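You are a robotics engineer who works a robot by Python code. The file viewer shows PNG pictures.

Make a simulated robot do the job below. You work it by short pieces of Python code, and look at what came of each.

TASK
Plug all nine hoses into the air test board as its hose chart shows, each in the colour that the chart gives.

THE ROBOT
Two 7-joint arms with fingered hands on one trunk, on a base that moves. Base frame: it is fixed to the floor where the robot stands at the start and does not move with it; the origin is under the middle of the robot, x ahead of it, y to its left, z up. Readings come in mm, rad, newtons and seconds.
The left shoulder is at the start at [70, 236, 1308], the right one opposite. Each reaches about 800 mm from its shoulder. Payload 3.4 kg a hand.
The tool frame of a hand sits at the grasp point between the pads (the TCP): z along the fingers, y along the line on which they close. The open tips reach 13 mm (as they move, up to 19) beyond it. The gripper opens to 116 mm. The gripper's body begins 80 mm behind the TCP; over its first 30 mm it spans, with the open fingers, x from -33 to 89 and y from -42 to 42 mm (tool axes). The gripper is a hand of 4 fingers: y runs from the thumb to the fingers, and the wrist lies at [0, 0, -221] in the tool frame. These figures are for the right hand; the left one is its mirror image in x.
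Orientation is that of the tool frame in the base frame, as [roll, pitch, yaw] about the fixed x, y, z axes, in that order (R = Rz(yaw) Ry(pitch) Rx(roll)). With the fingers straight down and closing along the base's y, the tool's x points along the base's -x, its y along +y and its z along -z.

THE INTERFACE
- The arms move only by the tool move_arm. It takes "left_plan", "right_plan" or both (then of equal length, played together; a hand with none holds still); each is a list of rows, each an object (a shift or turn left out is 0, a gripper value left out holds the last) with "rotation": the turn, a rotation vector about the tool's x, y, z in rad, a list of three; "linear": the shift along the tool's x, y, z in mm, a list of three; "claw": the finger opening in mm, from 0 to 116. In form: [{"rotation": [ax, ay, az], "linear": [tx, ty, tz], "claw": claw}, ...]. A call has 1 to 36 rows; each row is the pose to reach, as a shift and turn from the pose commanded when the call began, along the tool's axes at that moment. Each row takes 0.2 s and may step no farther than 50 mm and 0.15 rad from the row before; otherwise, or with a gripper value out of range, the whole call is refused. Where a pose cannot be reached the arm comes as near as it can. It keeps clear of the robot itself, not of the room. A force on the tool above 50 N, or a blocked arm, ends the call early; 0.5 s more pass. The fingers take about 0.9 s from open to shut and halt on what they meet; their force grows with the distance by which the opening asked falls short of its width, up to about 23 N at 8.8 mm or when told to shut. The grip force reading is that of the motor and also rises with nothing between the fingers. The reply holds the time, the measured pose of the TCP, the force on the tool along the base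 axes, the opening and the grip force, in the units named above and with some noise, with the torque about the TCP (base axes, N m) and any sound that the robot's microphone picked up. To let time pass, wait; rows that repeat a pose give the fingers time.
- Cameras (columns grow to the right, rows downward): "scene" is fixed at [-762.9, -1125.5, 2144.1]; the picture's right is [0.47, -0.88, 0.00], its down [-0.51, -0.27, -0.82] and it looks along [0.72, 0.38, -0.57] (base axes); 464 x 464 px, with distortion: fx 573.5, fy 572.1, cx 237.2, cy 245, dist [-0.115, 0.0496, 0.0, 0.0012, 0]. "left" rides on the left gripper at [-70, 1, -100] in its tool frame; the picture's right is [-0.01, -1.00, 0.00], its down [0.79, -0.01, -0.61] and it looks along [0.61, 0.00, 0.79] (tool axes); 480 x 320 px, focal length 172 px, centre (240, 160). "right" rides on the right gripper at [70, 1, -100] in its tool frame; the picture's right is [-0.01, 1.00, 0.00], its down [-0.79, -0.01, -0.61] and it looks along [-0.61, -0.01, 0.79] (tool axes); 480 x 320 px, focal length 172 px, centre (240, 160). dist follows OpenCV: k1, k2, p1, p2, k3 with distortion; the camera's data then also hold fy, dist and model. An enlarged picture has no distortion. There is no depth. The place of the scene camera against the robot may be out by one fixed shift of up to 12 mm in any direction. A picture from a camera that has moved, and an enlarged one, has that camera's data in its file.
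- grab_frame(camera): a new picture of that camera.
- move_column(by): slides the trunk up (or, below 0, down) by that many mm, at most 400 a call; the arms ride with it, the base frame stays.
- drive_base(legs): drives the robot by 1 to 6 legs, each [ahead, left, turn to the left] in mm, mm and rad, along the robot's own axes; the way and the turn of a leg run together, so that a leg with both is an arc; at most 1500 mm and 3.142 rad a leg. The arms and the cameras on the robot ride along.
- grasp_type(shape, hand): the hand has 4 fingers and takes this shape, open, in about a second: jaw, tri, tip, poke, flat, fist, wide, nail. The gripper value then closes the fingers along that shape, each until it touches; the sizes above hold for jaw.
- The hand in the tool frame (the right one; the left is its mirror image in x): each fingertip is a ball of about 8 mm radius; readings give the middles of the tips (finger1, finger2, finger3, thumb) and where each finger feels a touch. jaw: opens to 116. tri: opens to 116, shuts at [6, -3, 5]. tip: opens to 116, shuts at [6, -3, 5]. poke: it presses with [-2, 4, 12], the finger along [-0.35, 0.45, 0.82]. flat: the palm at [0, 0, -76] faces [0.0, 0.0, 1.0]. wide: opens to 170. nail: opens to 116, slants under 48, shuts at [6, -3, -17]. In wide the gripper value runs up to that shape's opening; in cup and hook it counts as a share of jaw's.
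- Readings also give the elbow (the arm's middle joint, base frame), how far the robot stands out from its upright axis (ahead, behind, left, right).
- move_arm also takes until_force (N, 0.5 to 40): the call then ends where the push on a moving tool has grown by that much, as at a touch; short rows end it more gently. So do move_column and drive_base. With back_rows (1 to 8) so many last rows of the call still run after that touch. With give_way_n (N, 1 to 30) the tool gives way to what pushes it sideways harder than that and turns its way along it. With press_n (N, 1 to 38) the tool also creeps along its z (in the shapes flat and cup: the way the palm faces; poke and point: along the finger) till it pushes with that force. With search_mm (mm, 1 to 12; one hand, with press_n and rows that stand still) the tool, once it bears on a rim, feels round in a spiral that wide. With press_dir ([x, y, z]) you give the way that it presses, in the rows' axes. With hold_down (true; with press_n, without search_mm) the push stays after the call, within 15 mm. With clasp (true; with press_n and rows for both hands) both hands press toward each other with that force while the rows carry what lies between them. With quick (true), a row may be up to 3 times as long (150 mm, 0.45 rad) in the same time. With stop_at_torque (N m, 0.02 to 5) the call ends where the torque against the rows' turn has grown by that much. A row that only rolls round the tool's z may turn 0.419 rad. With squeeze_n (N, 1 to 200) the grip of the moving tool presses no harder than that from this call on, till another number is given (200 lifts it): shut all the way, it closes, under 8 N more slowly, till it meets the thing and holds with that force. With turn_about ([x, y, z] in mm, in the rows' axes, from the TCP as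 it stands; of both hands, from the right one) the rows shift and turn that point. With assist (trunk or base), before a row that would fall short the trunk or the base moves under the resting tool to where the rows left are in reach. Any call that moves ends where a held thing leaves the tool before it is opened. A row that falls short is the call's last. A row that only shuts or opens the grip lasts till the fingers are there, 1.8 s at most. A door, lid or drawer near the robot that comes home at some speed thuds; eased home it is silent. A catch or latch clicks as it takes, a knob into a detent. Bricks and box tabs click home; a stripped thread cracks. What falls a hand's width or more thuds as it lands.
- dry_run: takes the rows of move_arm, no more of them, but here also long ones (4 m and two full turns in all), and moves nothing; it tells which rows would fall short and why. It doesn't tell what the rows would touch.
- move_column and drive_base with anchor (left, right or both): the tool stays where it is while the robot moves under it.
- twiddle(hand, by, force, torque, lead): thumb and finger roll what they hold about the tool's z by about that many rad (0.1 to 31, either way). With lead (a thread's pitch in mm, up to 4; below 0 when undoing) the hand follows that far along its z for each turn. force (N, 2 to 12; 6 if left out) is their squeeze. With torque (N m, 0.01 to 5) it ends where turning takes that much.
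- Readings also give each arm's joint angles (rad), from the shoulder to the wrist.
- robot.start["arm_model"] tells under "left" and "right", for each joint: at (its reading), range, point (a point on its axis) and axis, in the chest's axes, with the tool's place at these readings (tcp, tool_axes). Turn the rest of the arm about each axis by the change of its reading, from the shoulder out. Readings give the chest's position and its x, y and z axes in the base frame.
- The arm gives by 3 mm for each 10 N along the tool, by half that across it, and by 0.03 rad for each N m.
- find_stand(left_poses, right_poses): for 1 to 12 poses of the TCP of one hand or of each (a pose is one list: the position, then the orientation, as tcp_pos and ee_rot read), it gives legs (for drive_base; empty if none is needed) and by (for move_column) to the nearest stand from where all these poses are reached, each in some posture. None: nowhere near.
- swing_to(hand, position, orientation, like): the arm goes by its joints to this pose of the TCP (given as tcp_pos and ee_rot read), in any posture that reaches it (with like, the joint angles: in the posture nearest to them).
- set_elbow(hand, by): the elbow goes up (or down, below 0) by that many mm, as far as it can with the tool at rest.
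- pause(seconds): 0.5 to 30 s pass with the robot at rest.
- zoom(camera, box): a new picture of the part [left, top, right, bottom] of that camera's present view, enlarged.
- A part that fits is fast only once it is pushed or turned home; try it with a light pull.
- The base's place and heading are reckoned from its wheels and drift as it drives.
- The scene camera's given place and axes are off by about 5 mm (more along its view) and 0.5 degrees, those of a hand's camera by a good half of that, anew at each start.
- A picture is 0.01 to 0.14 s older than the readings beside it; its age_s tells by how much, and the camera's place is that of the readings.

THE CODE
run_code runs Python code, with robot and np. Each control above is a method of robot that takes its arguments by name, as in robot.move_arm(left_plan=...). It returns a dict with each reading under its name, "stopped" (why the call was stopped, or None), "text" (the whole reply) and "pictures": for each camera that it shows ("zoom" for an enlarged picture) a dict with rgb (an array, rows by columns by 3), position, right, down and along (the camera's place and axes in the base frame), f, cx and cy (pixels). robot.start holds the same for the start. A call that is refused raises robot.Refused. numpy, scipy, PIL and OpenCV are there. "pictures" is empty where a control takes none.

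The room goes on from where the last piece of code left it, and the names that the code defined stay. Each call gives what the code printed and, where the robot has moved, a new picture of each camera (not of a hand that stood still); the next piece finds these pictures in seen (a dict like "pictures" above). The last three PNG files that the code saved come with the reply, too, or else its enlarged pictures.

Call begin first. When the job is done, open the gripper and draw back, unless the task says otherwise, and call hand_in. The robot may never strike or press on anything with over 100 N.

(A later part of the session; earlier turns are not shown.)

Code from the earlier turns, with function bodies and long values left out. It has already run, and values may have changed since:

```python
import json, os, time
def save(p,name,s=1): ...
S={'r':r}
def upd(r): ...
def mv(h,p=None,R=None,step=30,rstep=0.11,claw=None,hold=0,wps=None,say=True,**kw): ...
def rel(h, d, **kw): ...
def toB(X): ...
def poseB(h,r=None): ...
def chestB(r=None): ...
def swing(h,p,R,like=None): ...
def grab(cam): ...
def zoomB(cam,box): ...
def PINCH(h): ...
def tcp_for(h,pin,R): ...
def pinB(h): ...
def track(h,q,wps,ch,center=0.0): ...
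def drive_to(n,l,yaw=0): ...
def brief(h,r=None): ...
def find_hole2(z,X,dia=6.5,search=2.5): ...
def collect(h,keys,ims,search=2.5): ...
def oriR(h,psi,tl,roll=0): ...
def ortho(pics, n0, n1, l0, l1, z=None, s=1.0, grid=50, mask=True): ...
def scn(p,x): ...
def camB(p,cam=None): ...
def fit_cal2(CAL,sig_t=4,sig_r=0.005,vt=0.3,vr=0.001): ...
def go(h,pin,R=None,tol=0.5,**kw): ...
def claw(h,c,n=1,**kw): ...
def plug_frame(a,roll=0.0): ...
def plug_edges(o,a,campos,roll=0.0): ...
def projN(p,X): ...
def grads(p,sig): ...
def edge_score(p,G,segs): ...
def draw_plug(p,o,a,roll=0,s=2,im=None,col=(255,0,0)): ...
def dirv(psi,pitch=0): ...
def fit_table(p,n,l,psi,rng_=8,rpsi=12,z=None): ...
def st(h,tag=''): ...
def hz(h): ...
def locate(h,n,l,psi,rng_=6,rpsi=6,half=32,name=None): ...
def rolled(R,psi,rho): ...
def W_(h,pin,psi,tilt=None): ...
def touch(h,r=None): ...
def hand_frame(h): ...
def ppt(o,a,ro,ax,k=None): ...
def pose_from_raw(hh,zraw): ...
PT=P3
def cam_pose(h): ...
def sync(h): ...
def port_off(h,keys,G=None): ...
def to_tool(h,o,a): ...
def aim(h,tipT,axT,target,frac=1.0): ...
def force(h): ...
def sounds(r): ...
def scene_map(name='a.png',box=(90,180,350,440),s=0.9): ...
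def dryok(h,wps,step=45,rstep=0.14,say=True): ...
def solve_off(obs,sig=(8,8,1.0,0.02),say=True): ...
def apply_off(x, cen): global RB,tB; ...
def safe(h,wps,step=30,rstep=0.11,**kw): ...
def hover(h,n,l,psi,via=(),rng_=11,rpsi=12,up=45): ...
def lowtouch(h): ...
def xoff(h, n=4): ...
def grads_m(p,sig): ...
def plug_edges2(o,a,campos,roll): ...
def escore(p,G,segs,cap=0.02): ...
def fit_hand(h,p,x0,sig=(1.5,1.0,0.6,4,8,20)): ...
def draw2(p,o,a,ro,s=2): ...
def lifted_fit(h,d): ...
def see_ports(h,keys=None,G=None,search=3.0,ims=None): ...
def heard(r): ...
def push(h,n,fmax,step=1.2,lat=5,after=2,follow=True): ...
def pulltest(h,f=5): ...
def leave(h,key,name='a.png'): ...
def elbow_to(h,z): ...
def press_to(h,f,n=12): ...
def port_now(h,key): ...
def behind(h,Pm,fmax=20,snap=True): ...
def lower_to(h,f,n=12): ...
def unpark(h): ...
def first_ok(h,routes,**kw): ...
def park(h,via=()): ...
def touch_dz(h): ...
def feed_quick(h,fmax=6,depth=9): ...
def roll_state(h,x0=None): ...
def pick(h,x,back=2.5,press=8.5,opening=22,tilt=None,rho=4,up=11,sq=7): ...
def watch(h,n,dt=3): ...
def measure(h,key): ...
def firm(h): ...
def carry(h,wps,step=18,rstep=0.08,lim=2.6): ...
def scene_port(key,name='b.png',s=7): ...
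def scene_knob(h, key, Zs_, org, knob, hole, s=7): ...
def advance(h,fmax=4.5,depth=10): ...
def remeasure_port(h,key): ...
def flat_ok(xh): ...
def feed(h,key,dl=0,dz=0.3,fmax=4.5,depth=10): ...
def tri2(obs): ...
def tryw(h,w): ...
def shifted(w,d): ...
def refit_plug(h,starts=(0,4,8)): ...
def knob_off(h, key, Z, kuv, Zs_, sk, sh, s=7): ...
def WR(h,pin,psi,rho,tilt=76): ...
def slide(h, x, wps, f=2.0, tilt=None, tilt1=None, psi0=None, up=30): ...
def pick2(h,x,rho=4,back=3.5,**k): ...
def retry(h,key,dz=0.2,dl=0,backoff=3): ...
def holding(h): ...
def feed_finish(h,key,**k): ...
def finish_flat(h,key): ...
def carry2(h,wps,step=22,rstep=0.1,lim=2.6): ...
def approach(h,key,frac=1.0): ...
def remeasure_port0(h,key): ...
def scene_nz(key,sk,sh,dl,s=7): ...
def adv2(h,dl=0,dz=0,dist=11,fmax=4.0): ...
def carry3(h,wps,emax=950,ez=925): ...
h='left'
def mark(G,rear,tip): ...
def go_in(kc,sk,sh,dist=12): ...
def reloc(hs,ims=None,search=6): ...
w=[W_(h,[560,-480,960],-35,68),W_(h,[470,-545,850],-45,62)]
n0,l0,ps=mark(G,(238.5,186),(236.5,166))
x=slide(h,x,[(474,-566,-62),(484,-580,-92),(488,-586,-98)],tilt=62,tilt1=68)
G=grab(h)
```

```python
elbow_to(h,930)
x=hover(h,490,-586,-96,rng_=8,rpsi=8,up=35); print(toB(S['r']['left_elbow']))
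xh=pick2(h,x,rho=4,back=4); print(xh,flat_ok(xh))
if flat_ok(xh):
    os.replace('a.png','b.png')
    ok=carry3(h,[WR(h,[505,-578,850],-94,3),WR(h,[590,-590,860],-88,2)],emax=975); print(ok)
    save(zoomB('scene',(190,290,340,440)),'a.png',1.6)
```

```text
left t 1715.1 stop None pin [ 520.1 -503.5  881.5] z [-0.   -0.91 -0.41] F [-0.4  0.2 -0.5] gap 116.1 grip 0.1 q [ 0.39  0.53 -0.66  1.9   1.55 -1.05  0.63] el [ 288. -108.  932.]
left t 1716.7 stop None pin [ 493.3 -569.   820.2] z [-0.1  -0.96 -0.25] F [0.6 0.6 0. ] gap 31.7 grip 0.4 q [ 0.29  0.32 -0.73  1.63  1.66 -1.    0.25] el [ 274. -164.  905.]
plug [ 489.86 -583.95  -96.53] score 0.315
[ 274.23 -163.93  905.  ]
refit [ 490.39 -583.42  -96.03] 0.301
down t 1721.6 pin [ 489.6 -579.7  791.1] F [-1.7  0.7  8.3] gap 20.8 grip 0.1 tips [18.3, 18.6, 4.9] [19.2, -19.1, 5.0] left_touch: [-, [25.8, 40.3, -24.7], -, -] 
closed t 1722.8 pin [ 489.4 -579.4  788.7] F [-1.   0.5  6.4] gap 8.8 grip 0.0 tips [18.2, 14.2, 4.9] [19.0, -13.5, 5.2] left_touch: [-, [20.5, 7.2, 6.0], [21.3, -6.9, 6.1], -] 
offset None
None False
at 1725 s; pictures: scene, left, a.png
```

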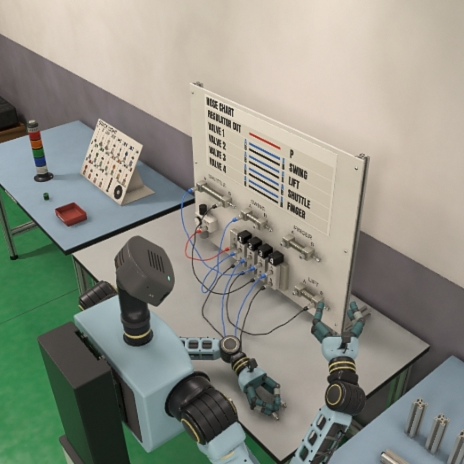

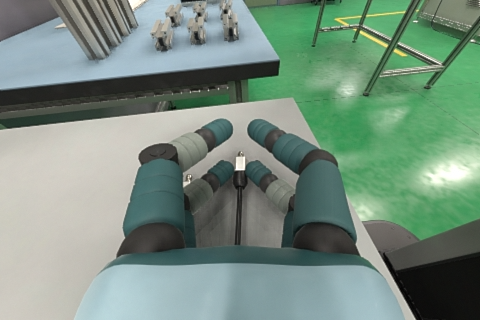

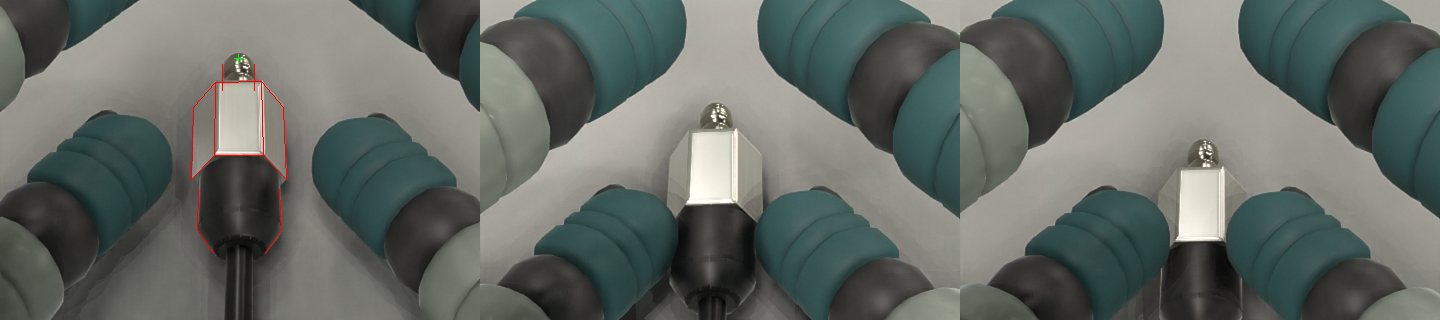

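```python
claw(h,26); rel(h,[0,0,20],hold=1,say=False)
x=locate(h,490,-584,-96,6,8,36)
x=slide(h,x,[(462,-576,-97)],tilt=70)
os.replace('a.png','b.png')
xh=pick2(h,x,rho=4,back=4); print(xh,flat_ok(xh))
if flat_ok(xh):
    os.replace('a.png','b.png')
    ok=carry3(h,[WR(h,[490,-572,850],-94,3),WR(h,[590,-590,860],-88,2)],emax=975); print(ok)
    save(zoomB('scene',(190,290,340,440)),'a.png',1.6)
```

```text
plug [ 490.88 -582.93  -96.63] score 0.309
on t 1735.2 pin [ 489.8 -583.2  791.2] F [0.8 0.  2.5] gap 9.0 grip 0.0 tips [18.9, 11.5, 5.2] [19.0, -13.4, 5.0] left_touch: [-, [21.7, 6.6, 5.8], [22.2, -6.6, 5.8], -] 
slid t 1737.4 pin [ 463.  -576.   792.9] F [ 0.8 -0.1  1.7] gap 9.0 grip 0.1 tips [19.3, 11.9, 4.5] [19.0, -13.4, 5.0] left_touch: [-, [21.9, 6.4, 4.9], [22.2, -7.0, 6.8], -] 
plug [ 463.05 -575.48 -101.76] score 0.334
refit [ 462.21 -576.37 -101.79] 0.309
down t 1745.8 pin [ 462.6 -571.2  788.5] F [-0.6  0.7  7.9] gap 19.9 grip 0.0 tips [19.6, 19.4, 5.3] [18.7, -19.1, 4.9] left_touch: [-, -, [24.5, -19.8, 12.5], -] 
closed t 1747.0 pin [ 462.5 -571.1  787.2] F [-2.   1.4  8.2] gap 8.0 grip 0.1 tips [18.4, 14.1, 5.6] [19.4, -16.2, 6.2] left_touch: [-, [20.5, 6.7, 5.0], [22.7, -17.0, 11.1], -] 
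offset -0.1374999999999993
 t 1751.6 pin [ 464.8 -571.4  793.8] F [-0.2 -0.2  0. ] gap 7.4 grip 6.7 tips [19.2, 13.0, 4.8] [19.7, -12.1, 4.9] left_touch: [-, [19.9, 7.4, 5.6], [17.5, -7.3, 5.4], -] 
   in hand [ 1.48  0.75  0.87 -0.67  0.34 33.94]
[ 1.48  0.75  0.87 -0.67  0.34 33.94] True
  t 1752.8 at [ 488. -573.  852.] F [-0.7  0.  -0.5] dz 0.3 xh [  1.53   1.06   0.83  -1.26   0.93 -17.75] 0.6 [] 
  t 1754.4 at [ 592. -592.  858.] F [ 0.3  0.1 -0.1] dz 0.1 xh [  1.57   1.21   0.92  -1.63   1.33 -25.25] 0.66 [] 
left t 1754.4 stop None pin [ 591.5 -592.   858.3] z [ 0.04 -0.97 -0.24] F [ 0.3  0.1 -0.1] gap 7.4 grip 6.7 q [ 0.5   0.17 -0.68  1.4   1.61 -0.97  0.3 ] el [ 327. -207.  921.]
True
at 1754 s; pictures: scene, left, b.png, c.png, a.png
```

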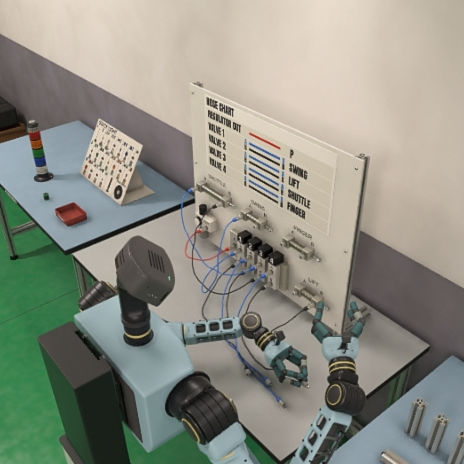

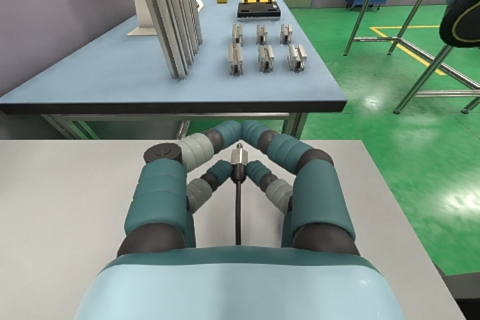

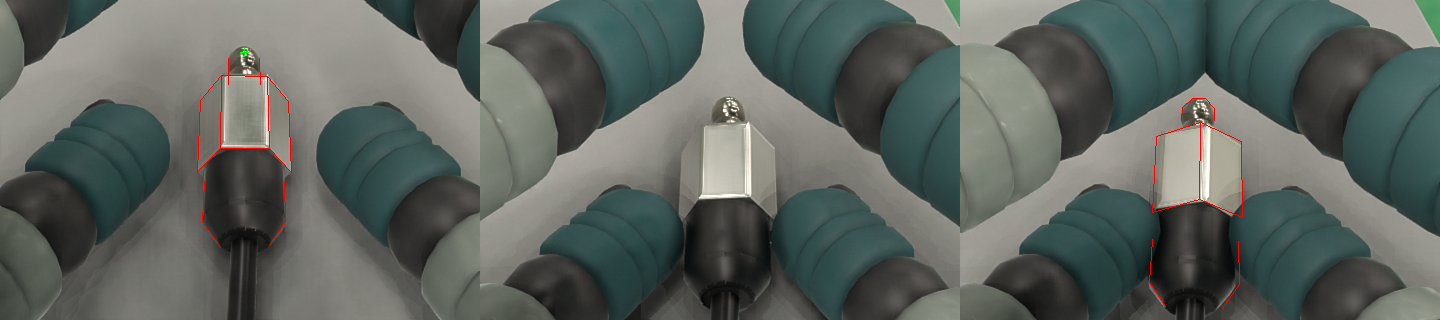

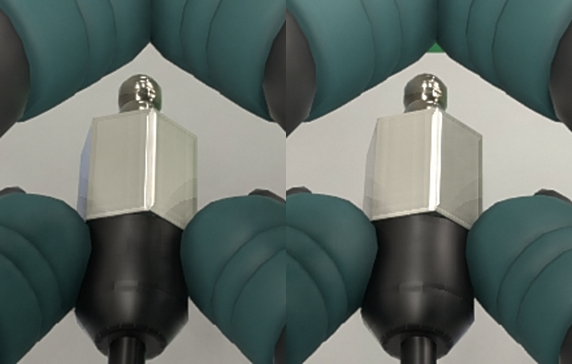

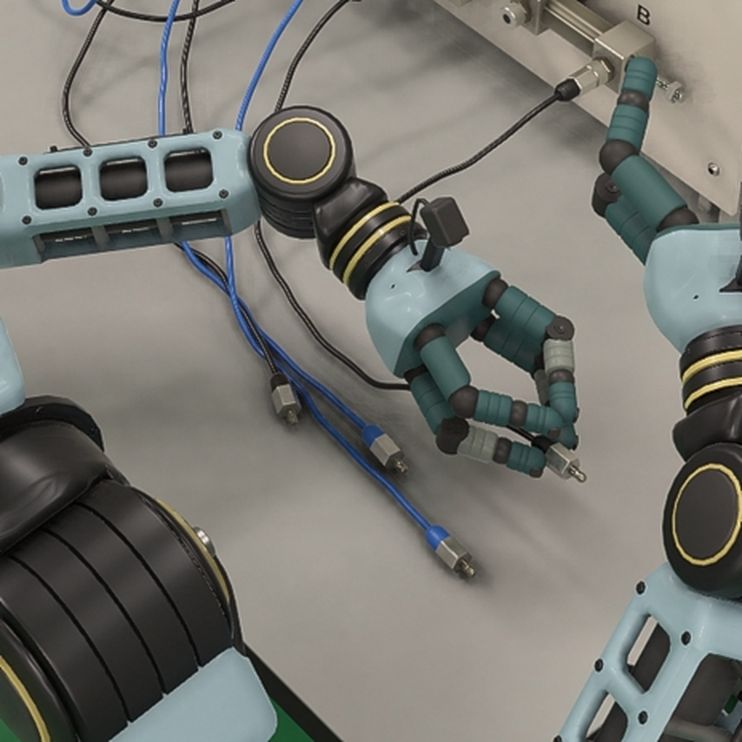

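```python
ok=carry3(h,[WR(h,[650,-612,815],-82,2),WR(h,[655,-614,794],-80,0)],emax=975)
lower_to(h,1.5); st(h,'down'); claw(h,24); rel(h,[0,5,50],step=12,hold=1,say=False)
safe(h,[W_(h,[560,-450,900],-85,68),W_(h,[530,-395,850],-100,66)],claw=116,hold=1); upd(robot.pause(seconds=0.5)); G=grab(h); save(G,'b.png',2)
save(ortho([G],430,700,-680,-330,s=3,z=786,mask=False),'a.png')
```

```text
t 1755.9 at [ 651. -610.  814.] F [-0.3 -0.3  0.2] dz -0.4 xh [  1.66   1.37   0.82  -1.54   0.51 -25.99] 0.61 [] 
  t 1756.7 at [ 655. -614.  796.] F [ 0.3 -0.4  0.3] dz -0.0 xh [  1.61   1.44   0.62  -2.19   0.5  -24.69] 0.63 [] 
left t 1756.7 stop None pin [ 654.7 -614.2  795.9] z [ 0.17 -0.96 -0.24] F [ 0.3 -0.4  0.3] gap 7.4 grip 6.8 q [ 0.61 -0.06 -0.61  0.88  1.66 -0.88  0.01] el [ 351. -267.  941.]
down t 1763.1 pin [ 653.2 -613.7  789.1] F [0.1 0.5 2.3] gap 7.4 grip 7.4 tips [19.2, 13.0, 4.8] [19.7, -12.1, 4.9] left_touch: [-, [20.2, 7.8, 4.4], [16.8, -6.9, 5.5], -] 
left t 1768.1 stop None pin [ 528.8 -393.   850.7] z [-0.16 -0.9  -0.4 ] F [1.  0.5 0.2] gap 116.0 grip 0.0 q [ 0.37  0.66 -0.52  1.67  1.87 -1.35  0.22] el [282. -77. 949.]
at 1769 s; pictures: scene, left, c.png, b.png, a.png
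```

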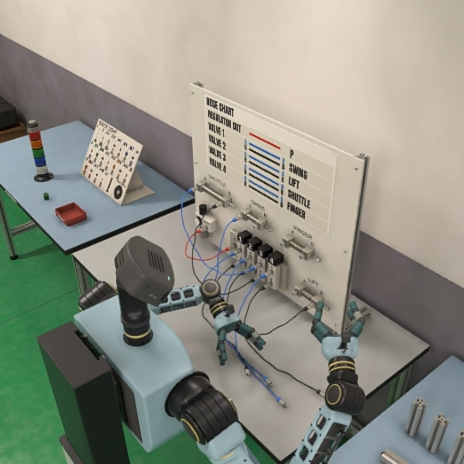

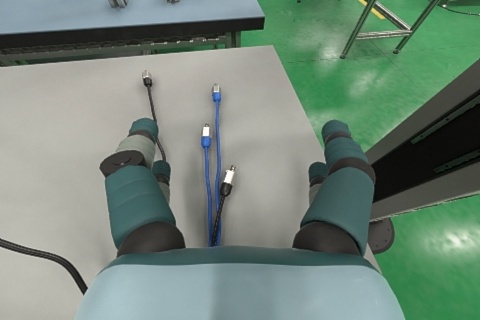

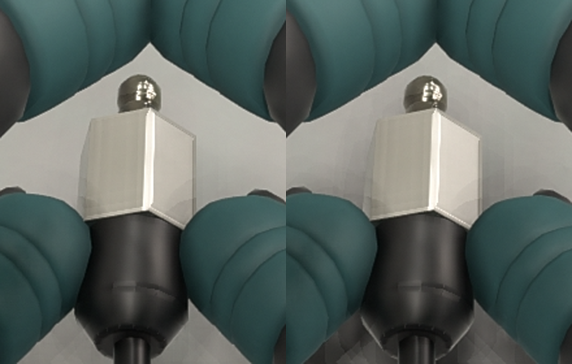

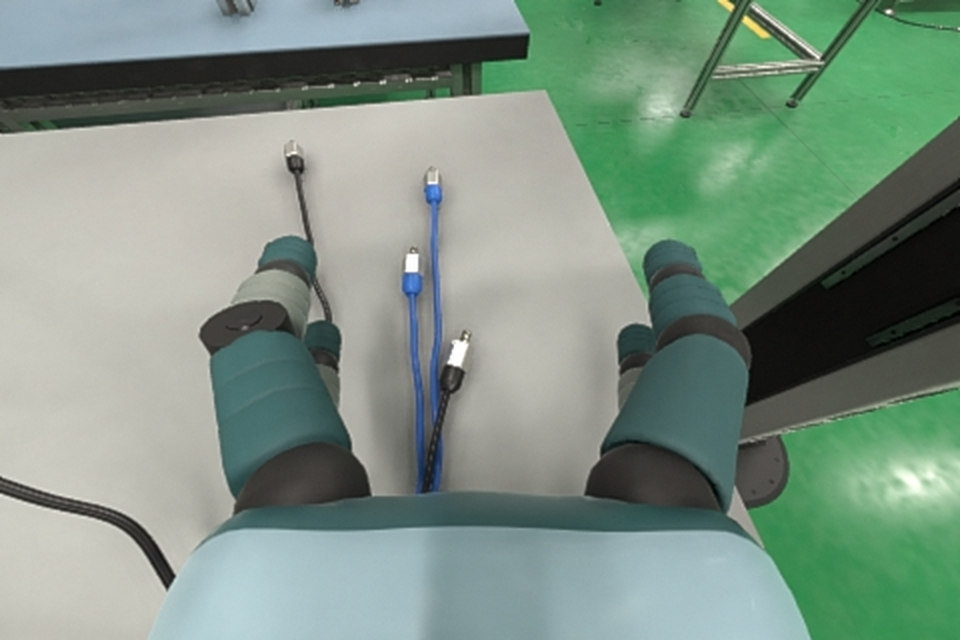

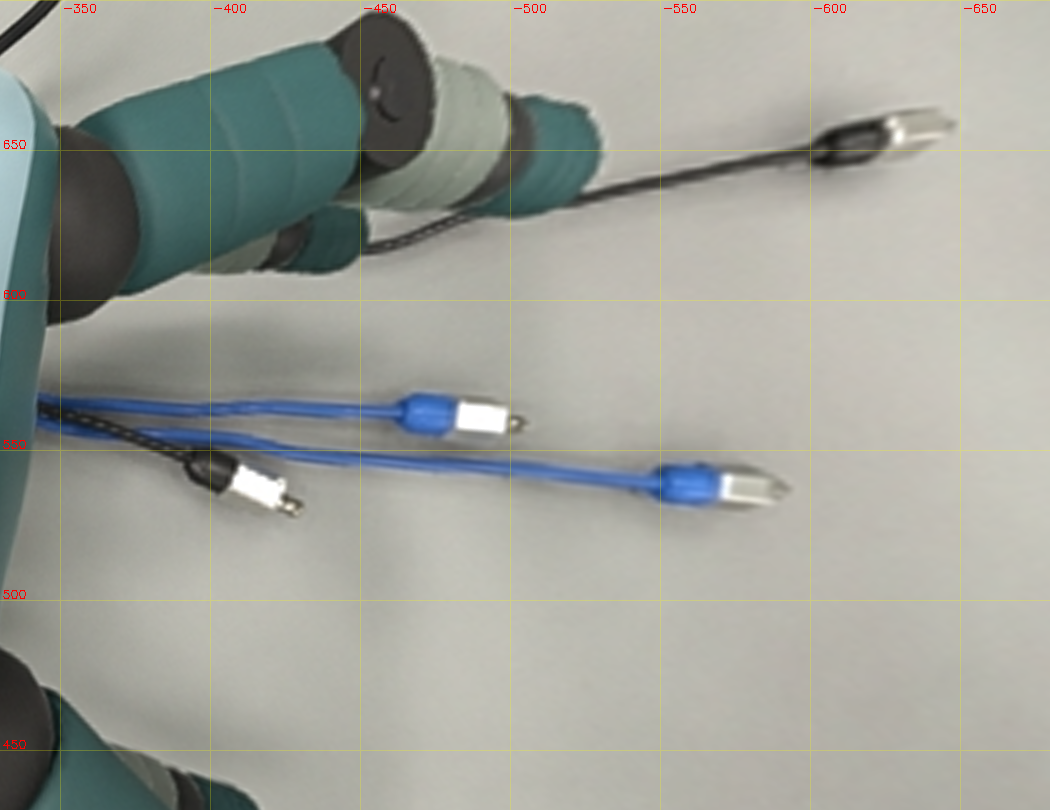

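```python
claw(h,30); x=locate(h,540,-407,-115,8,10,36,'b.png')
x=slide(h,x,[(520,-400,-113),(503,-388,-108)],tilt=66)
```

```text
plug [ 541.31 -405.64 -115.44] score 0.321
on t 1778.6 pin [ 540.1 -404.8  793.3] F [ 0.7 -0.9  2.5] gap 8.4 grip 0.1 tips [19.2, 12.1, 5.5] [19.4, -12.9, 5.1] left_touch: [-, [22.5, 6.0, 7.4], [21.9, -6.9, 5.7], -] 
slid t 1781.0 pin [ 503.1 -388.5  792.9] F [ 0.3 -0.5  1.7] gap 8.5 grip 0.1 tips [19.2, 12.1, 5.5] [18.9, -13.3, 5.8] left_touch: [-, [21.7, 6.0, 5.8], [22.2, -6.0, 5.9], -] 
plug [ 504.74 -389.79 -128.68] score 0.313
at 1784 s; pictures: scene, left, b.png, a.png
```

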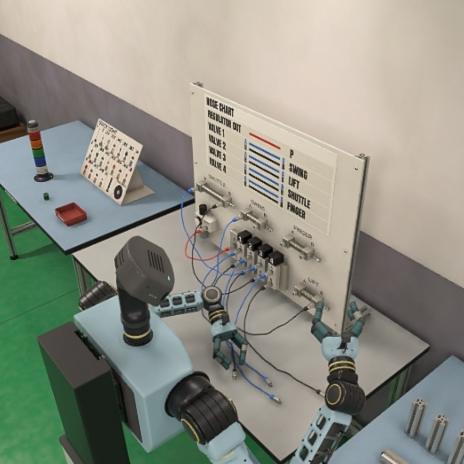

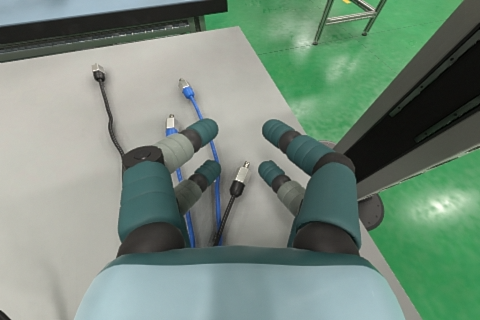

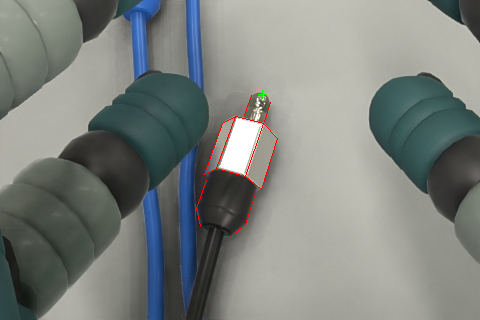

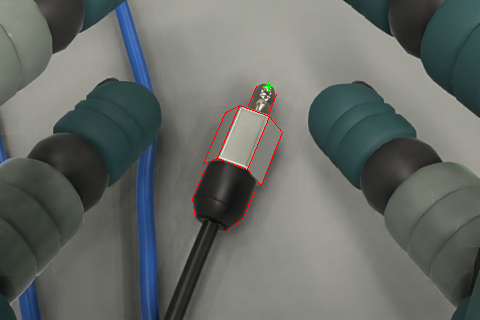

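```python
safe(h,[W_(h,[540,-400,930],-80,68),W_(h,[600,-400,1030],-25,78)],claw=100,hold=1)
drive_to(110,-310); x_=reloc([h]); print(chestB()[0]); elbow_to(h,915)
for ps in (-120,-128):
    print(ps,dryok(h,[W_(h,[540,-370,930],-85,70),W_(h,[512,-378,830],ps,73),W_(h,[505,-390,786],ps,73),W_(h,[520,-390,835],ps+5,73),W_(h,[590,-415,830],-90,73),W_(h,[592,-415,786],-85,73)]))
```

```text
left t 1786.8 stop None pin [ 599.4 -397.2 1031.9] z [ 0.89 -0.41 -0.21] F [0.2 0.6 0.9] gap 99.2 grip 0.0 q [ 0.13  0.37 -0.42  2.49  0.13 -1.08  1.89] el [ 237. -148.  893.]
chest [ 109.57 -307.06 1148.2 ] yaw 0.24427314530783073 None
ports ['SwB', 'FiA', 'FiB'] off [ 1.37  2.88 -0.1 ] yaw mrad -6.0 sd [0.52 0.18 0.18] 4.3 max px 1.6
[ 109.27 -311.39 1148.  ]
left t 1789.7 stop None pin [ 598.6 -233.  1030.8] z [ 0.89 -0.4  -0.21] F [-0.4  0.3 -0.2] gap 99.2 grip 0.0 q [ 0.22  0.52 -0.49  2.49  0.11 -1.06  2.07] el [251.  51. 916.]
-120 True
-128 True
at 1790 s; pictures: scene, right, left, 3132_zoom.png, 3133_zoom.png, 3134_zoom.png
```

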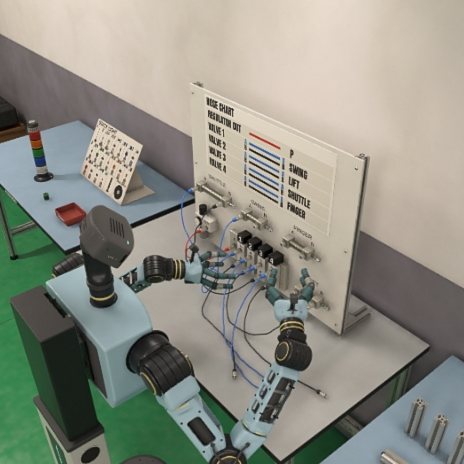

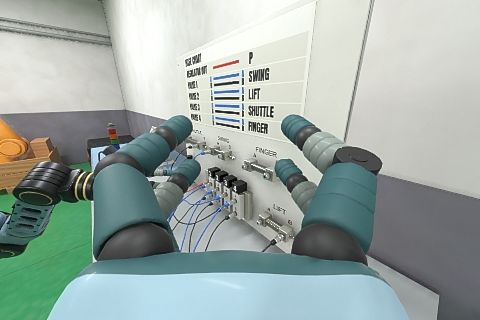

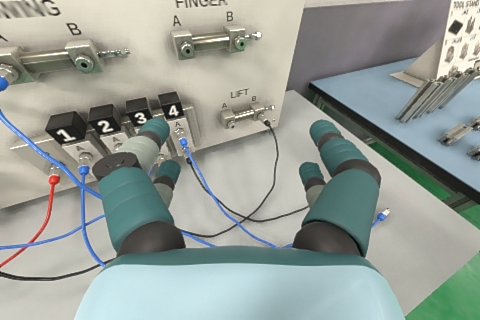

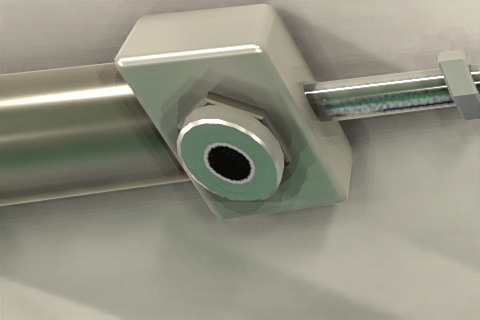

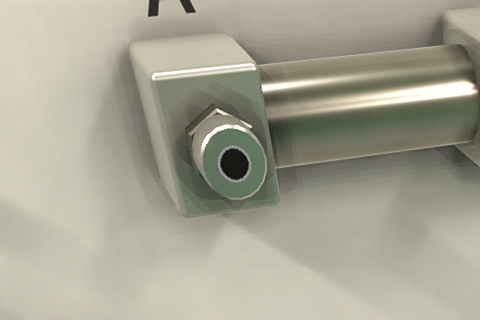

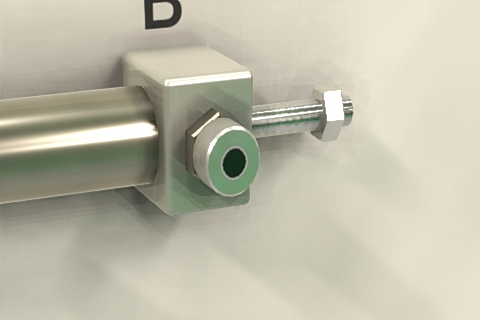

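```python
safe(h,[W_(h,[540,-370,930],-85,70),W_(h,[514,-377,832],-124,73)],claw=30,hold=1)
x=locate(h,505,-390,-128,8,10,40,'a.png'); save(zoomB('scene',(170,260,320,410)),'b.png',1.6)
```

```text
left t 1793.8 stop None pin [ 512.7 -376.2  831.6] z [-0.54 -0.79 -0.29] F [0.2 0.4 0.4] gap 29.2 grip 0.1 q [ 0.78  0.21 -0.97  1.08  2.01 -1.5  -0.07] el [378. -36. 965.]
plug [ 504.24 -391.68 -128.4 ] score 0.304
at 1794 s; pictures: scene, left, a.png, b.png
```

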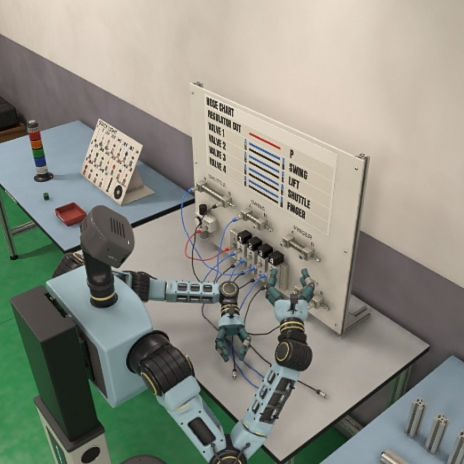

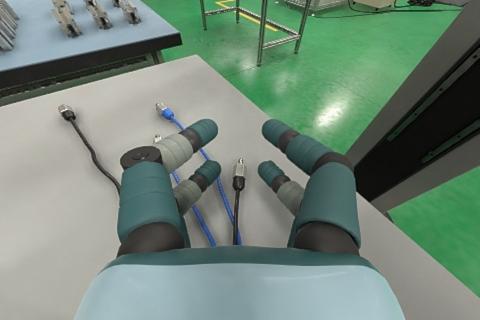

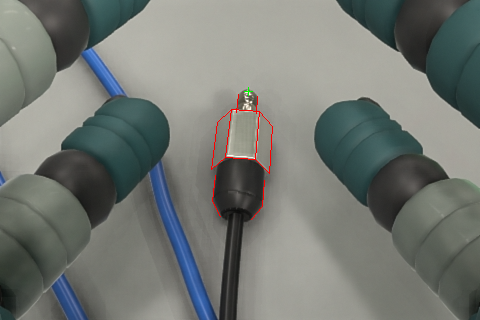

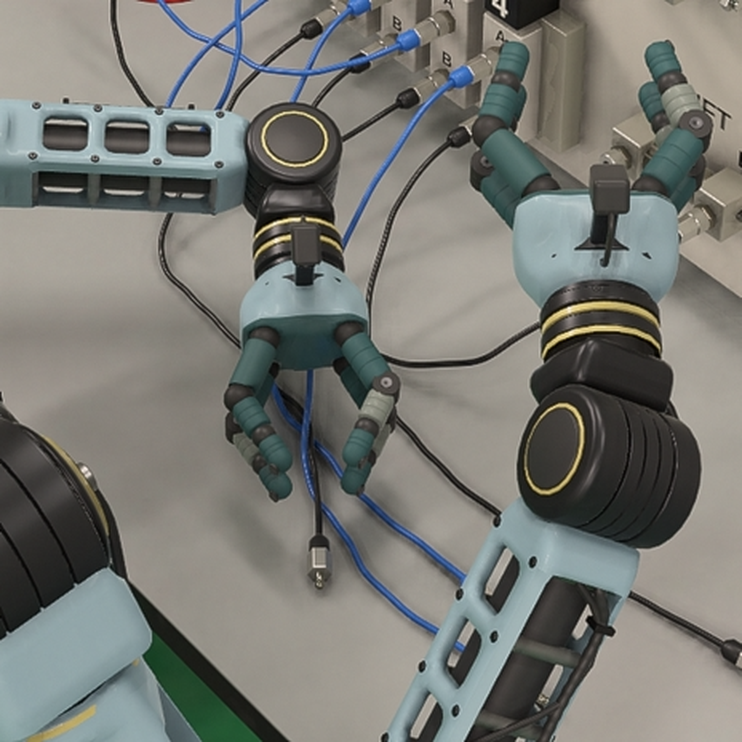

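```python
xh=pick2(h,x,rho=5.5,back=3.5,tilt=73,opening=20); print(xh,flat_ok(xh))
```

```text
refit [ 505.17 -392.57 -128.61] 0.274
down t 1800.2 pin [ 505.1 -391.1  788.4] F [-0.5  1.2  7.9] gap 19.7 grip 0.1 tips [18.2, 17.9, 4.4] [19.5, -18.7, 4.0] left_touch: [-, -, [23.3, -19.0, 12.5], -] 
closed t 1801.2 pin [ 505.3 -390.6  788.4] F [-1.1  1.6  8.5] gap 9.0 grip 0.0 tips [19.5, 13.4, 5.6] [18.4, -15.1, 4.7] left_touch: [-, [20.6, 7.6, 5.8], [23.2, -14.1, 11.5], -] 
offset -1.1875
 t 1810.6 pin [ 506.  -391.1  794.4] F [ 0.3 -0.  -0.1] gap 8.9 grip 7.4 tips [19.0, 13.2, 4.7] [18.7, -12.6, 5.6] left_touch: [-, [20.4, 7.1, 5.3], [19.6, -8.3, 4.9], -] 
   in hand [ 0.8   0.36 -0.5  -0.39 -1.37 -8.32]
 t 1813.6 pin [ 506.  -391.1  794.4] F [ 0.1  0.2 -0.1] gap 8.9 grip 7.5 tips [19.0, 13.2, 4.7] [18.7, -12.6, 5.6] left_touch: [-, [20.0, 7.0, 5.1], [20.2, -7.5, 5.1], -] 
   in hand [  0.63   0.33  -0.3   -0.46  -1.14 -12.08]
 t 1816.6 pin [ 506.  -391.1  794.4] F [ 0.1 -0.1 -0.2] gap 8.9 grip 6.7 tips [19.0, 13.2, 4.7] [18.7, -12.6, 5.6] left_touch: [-, [19.9, 6.7, 5.3], [20.3, -8.6, 5.3], -] 
   in hand [  0.72   0.32  -0.44  -0.42  -1.08 -12.19]
 t 1818.2 pin [ 504.9 -391.3  798.8] F [0.2 0.4 0.1] gap 8.9 grip 6.5 tips [18.5, 12.2, 4.7] [18.7, -12.6, 5.6] left_touch: [-, [20.1, 7.4, 5.2], [20.9, -8.6, 5.1], -] 
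   in hand [ 1.08  0.3  -1.01 -0.55 -0.58 -7.58]
 t 1819.7 pin [ 504.9 -391.3  798.9] F [ 0.  -0.  -0.2] gap 8.9 grip 6.9 tips [18.5, 12.2, 4.7] [18.7, -12.6, 5.6] left_touch: [-, [20.2, 7.1, 4.8], [20.4, -8.0, 4.5], -] 
   in hand [ 0.86  0.3  -0.67 -0.53 -1.21 -7.08]
rolled 1.0
[ 0.86  0.3  -0.67 -0.53 -1.21 -7.08] False
at 1820 s; pictures: scene, left, b.png, a.png
```

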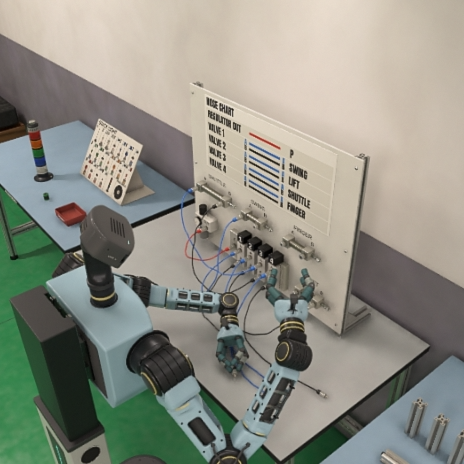

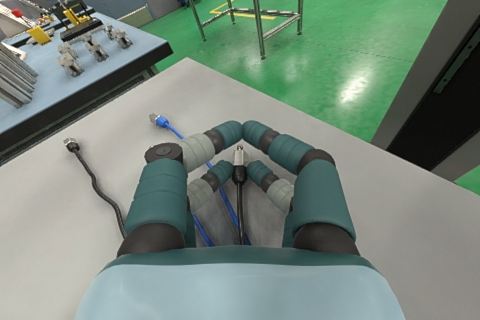

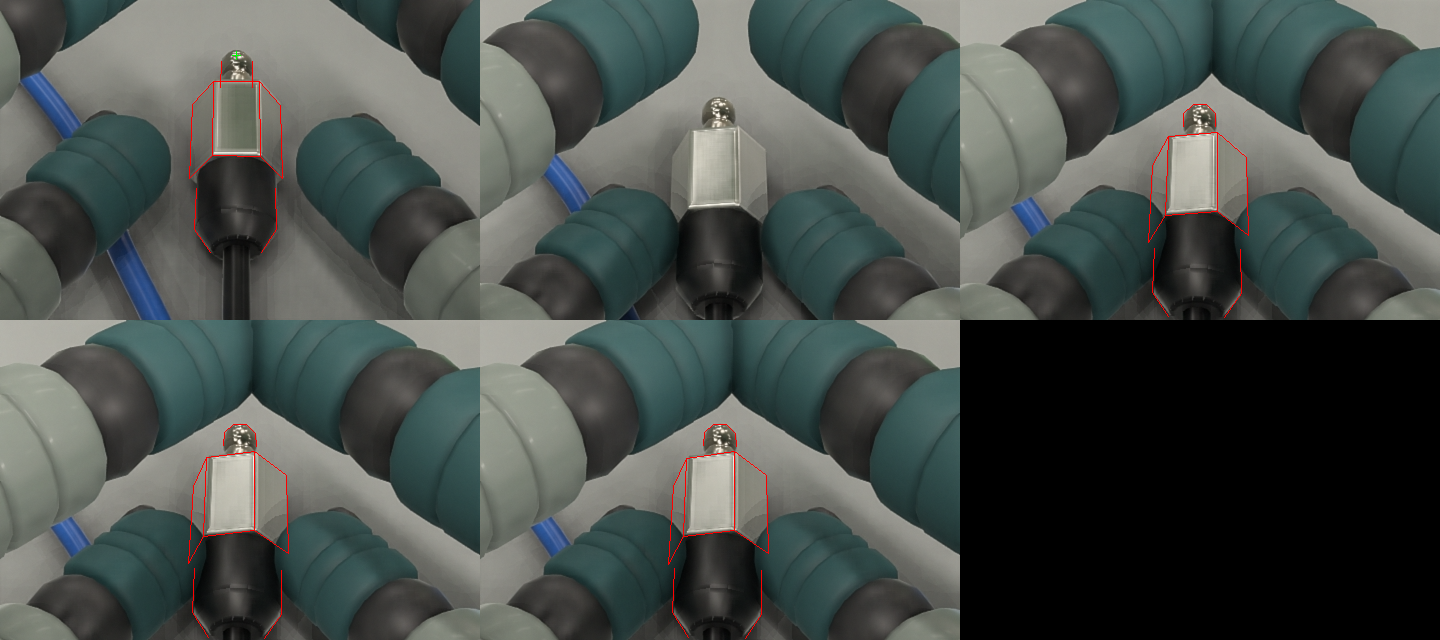

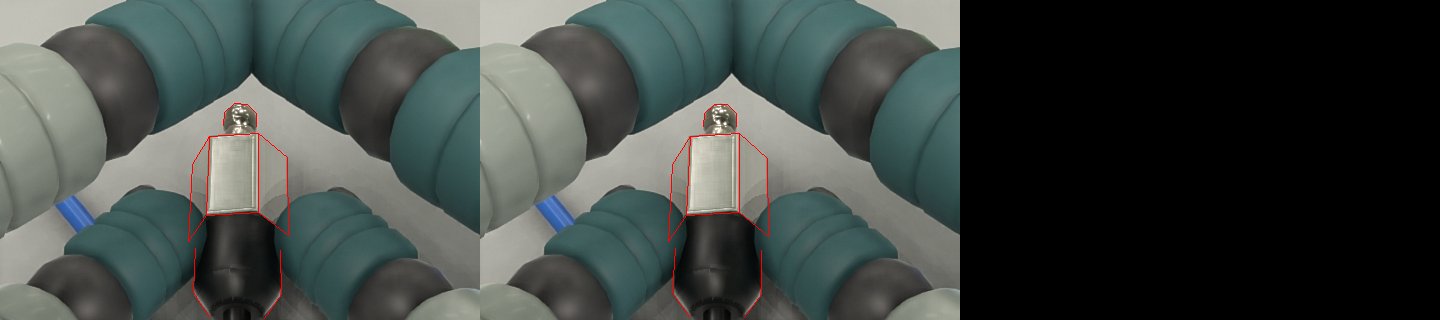

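```python
w=[WR(h,[520,-397,812],-120,6,73),WR(h,[565,-410,814],-98,3,73),WR(h,[590,-408,796],-84,0,73)]
print(dryok(h,w)); mv(h,wps=w,step=16,rstep=0.1,hold=1,say=False); st(h); print(heard(S['r']))
if holding(h): lower_to(h,1.5); st(h,'down')
claw(h,22); rel(h,[0,3,45],step=12,hold=1,say=False)
safe(h,[W_(h,[545,-380,880],-50,58)],claw=116,hold=1); upd(robot.pause(seconds=0.5)); G=grab(h); save(G,'b.png',2.5)
```

```text
True
 t 1822.3 pin [ 589.4 -409.   794.1] F [ 0.  -0.8  0.5] gap 8.8 grip 7.3 tips [18.5, 12.2, 4.7] [18.7, -12.6, 5.6] left_touch: [-, [20.7, 6.6, 5.0], [20.2, -7.6, 4.9], -] 
[]
down t 1828.6 pin [ 590.4 -406.6  788.8] F [-0.2 -0.2  1.9] gap 8.9 grip 7.4 tips [18.5, 12.2, 4.7] [18.7, -12.6, 5.6] left_touch: [-, [20.0, 6.7, 4.9], [20.3, -7.7, 5.1], -] 
left t 1832.9 stop None pin [ 543.8 -380.5  880.2] z [ 0.55 -0.65 -0.53] F [ 0.6 -0.7  0.4] gap 116.0 grip 0.2 q [ 0.43  0.42 -0.96  2.14  0.34 -1.    1.9 ] el [296.  17. 920.]
at 1833 s; pictures: scene, left, b.png
```

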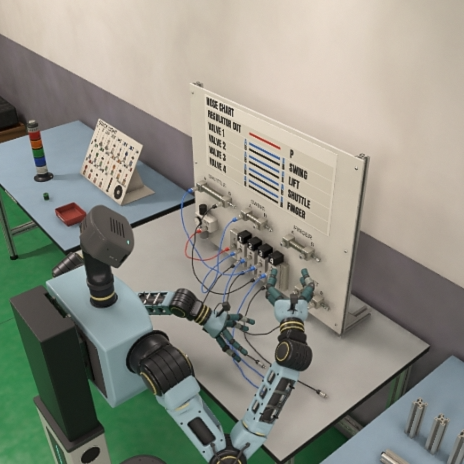

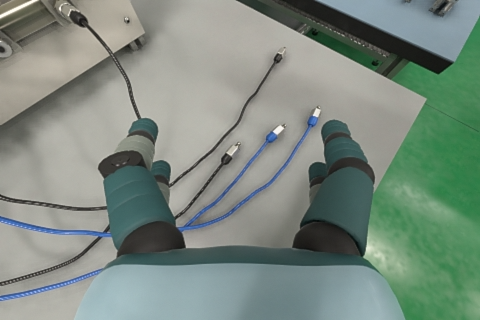

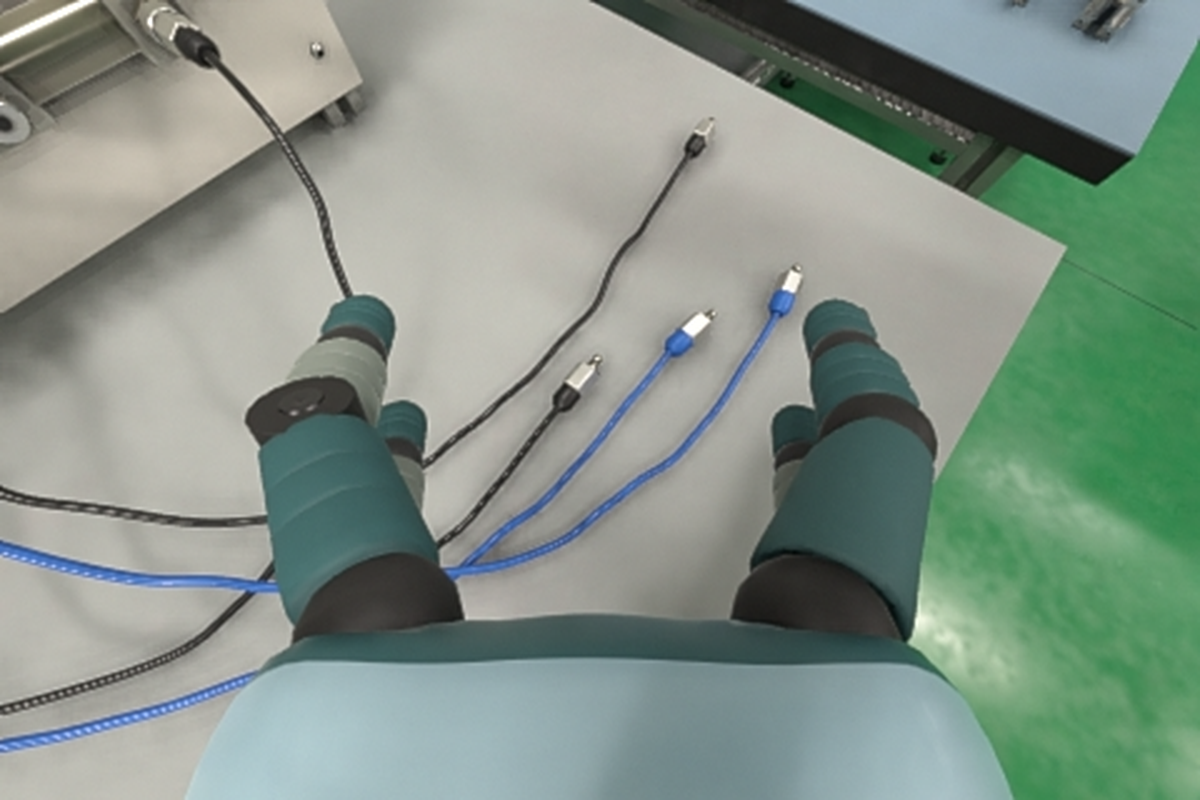

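```python
pb3=mark(G,(314,117),(319,106)); pb2=mark(G,(274,133),(285,124)); pk2=mark(G,(229,155),(239,143)); pk3=mark(G,(280,55),(285,47))
print(dryok(h,[W_(h,[pb3[0]-3,pb3[1]+14,840],-85,68),W_(h,[pb3[0],pb3[1],792],pb3[2],68),W_(h,[450,-535,792],-105,68)]))
safe(h,[W_(h,[pb3[0]-3,pb3[1]+14,835],pb3[2],68)],claw=30,hold=1)
x=locate(h,*pb3,12,14,36,'a.png')
```

```text
[ 530.68 -547.44  786.  ] -77.76567748444278
[ 561.79 -482.56  786.  ] -98.30310085811267
[ 589.79 -410.58  786.  ] -86.2364304128076
[ 652.47 -624.15  786.  ] -77.44239903289431
True
left t 1835.3 stop None pin [ 528.2 -533.9  834.1] z [ 0.2  -0.91 -0.38] F [-0.6 -0.4  0. ] gap 29.1 grip 0.0 q [ 0.76  0.16 -1.34  1.53  1.03 -0.41  1.3 ] el [368. -53. 954.]
plug [ 532.18 -543.2   -76.38] score 0.324
at 1836 s; pictures: scene, left, a.png
```

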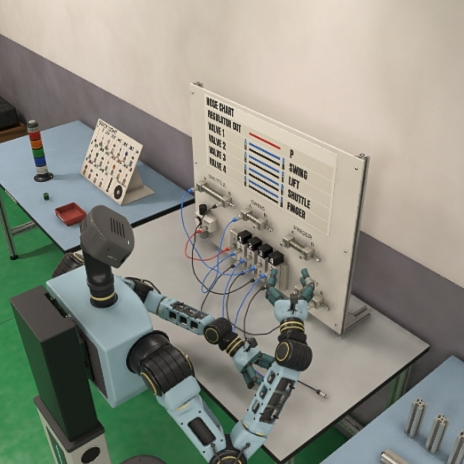

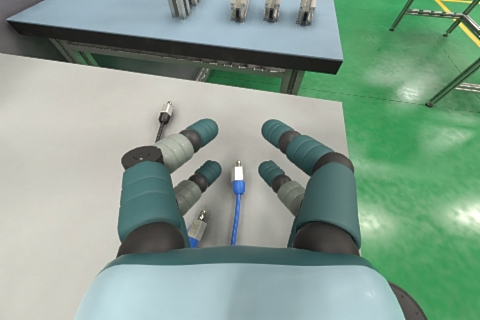

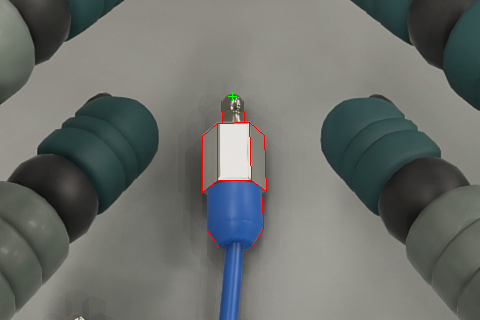

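```python
elbow_to(h,925)
xb3=slide(h,x,[(490,-545,-90),(445,-532,-102)],tilt=68); os.replace('a.png','b.png'); brief(h)
safe(h,[W_(h,[500,-490,850],-98,68),W_(h,[562,-468,835],-98,68)],claw=30,hold=1)
x=locate(h,*pb2,14,14,36,'a.png')
```

```text
left t 1836.8 stop None pin [ 528.4 -534.2  834. ] z [ 0.2  -0.91 -0.38] F [ 0.4 -0.4 -0.1] gap 30.1 grip 0.1 q [ 0.59  0.11 -1.15  1.53  1.   -0.55  1.11] el [339. -68. 929.]
on t 1845.0 pin [ 533.6 -541.8  792.7] F [0.3 1.1 2. ] gap 8.4 grip 0.0 tips [18.3, 11.7, 4.7] [19.4, -10.9, 6.5] left_touch: [-, [22.4, 6.4, 6.0], [21.7, -6.9, 7.0], -] 
slid t 1849.7 pin [ 444.8 -533.3  791.8] F [ 1.  -0.5  2.4] gap 9.5 grip 0.0 tips [19.6, 12.0, 4.2] [18.5, -12.0, 3.6] left_touch: [-, [21.4, 6.5, 5.3], [22.1, -7.0, 6.4], -] 
plug [ 444.38 -532.2  -107.6 ] score 0.314
left t 1852.2 stop None pin [ 443.4 -533.9  821.8] z [-0.19 -0.91 -0.37] F [-0.1 -0.1 -0.2] gap 30.7 grip 0.0 q [ 0.65  0.13 -1.23  1.49  1.57 -0.74  0.53] el [348. -62. 936.]
left t 1854.0 stop None pin [ 563.  -467.   836.8] z [-0.13 -0.92 -0.38] F [-0.1  0.7  0.2] gap 30.7 grip 0.1 q [ 0.75  0.16 -1.02  1.24  1.77 -0.94  0.31] el [370. -54. 960.]
plug [ 561.03 -479.68  -96.15] score 0.311
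at 1854 s; pictures: scene, left, b.png, a.png
```

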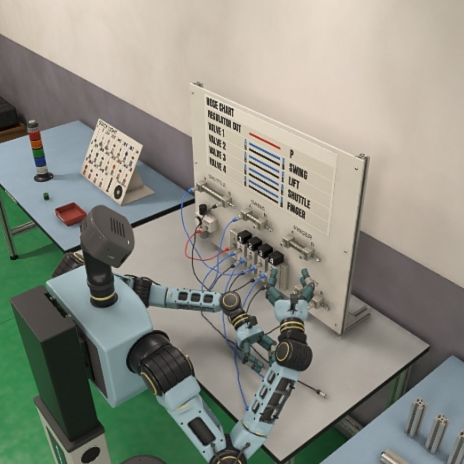

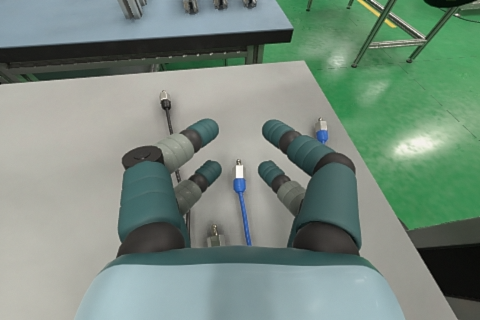

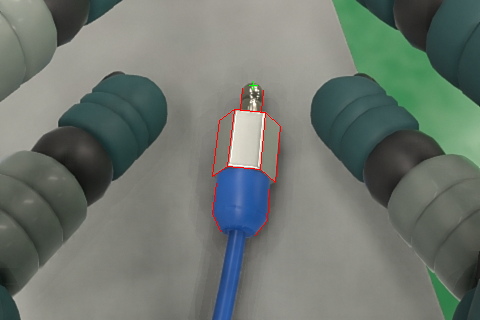

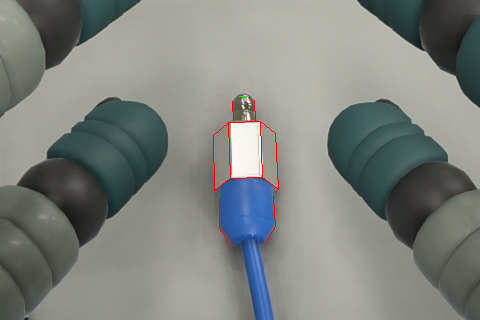

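```python
key='LiA'
x=slide(h,x,[(540,-480,-96),(520,-478,-96)],tilt=68); brief(h)
wL=[WR(h,[530,-470,850],-92,3),WR(h,[600,-410,905],-55,0),WR(h,[690,-335,910],-18,0),WR(h,PT[key]-[80,0,0],0,0)]
print(dryok(h,[W_(h,[x[0],x[1],786],x[2])]+wL+[W_(h,PT[key]-[10,0,0],0,68)]))
```

```text
on t 1862.9 pin [ 560.3 -479.3  790.6] F [ 0.1 -0.2  2.3] gap 8.0 grip 0.0 tips [19.8, 12.0, 4.5] [18.1, -12.3, 5.0] left_touch: [-, [22.4, 7.0, 6.4], [22.6, -6.6, 5.6], -] 
slid t 1865.1 pin [ 520.8 -478.2  791.4] F [ 1.  -0.2  2.9] gap 8.6 grip 0.1 tips [19.8, 12.0, 4.5] [18.9, -12.3, 3.9] left_touch: [-, [22.3, 6.9, 6.4], [22.1, -5.5, 6.2], -] 
plug [ 520.19 -479.37  -98.39] score 0.32
left t 1867.6 stop None pin [ 521.1 -479.3  821.5] z [-0.1  -0.92 -0.38] F [ 0.1 -0.2  0.1] gap 30.0 grip 0.1 q [ 0.67  0.22 -1.1   1.42  1.68 -0.8   0.44] el [353. -37. 945.]
True
at 1868 s; pictures: scene, left, a.png
```

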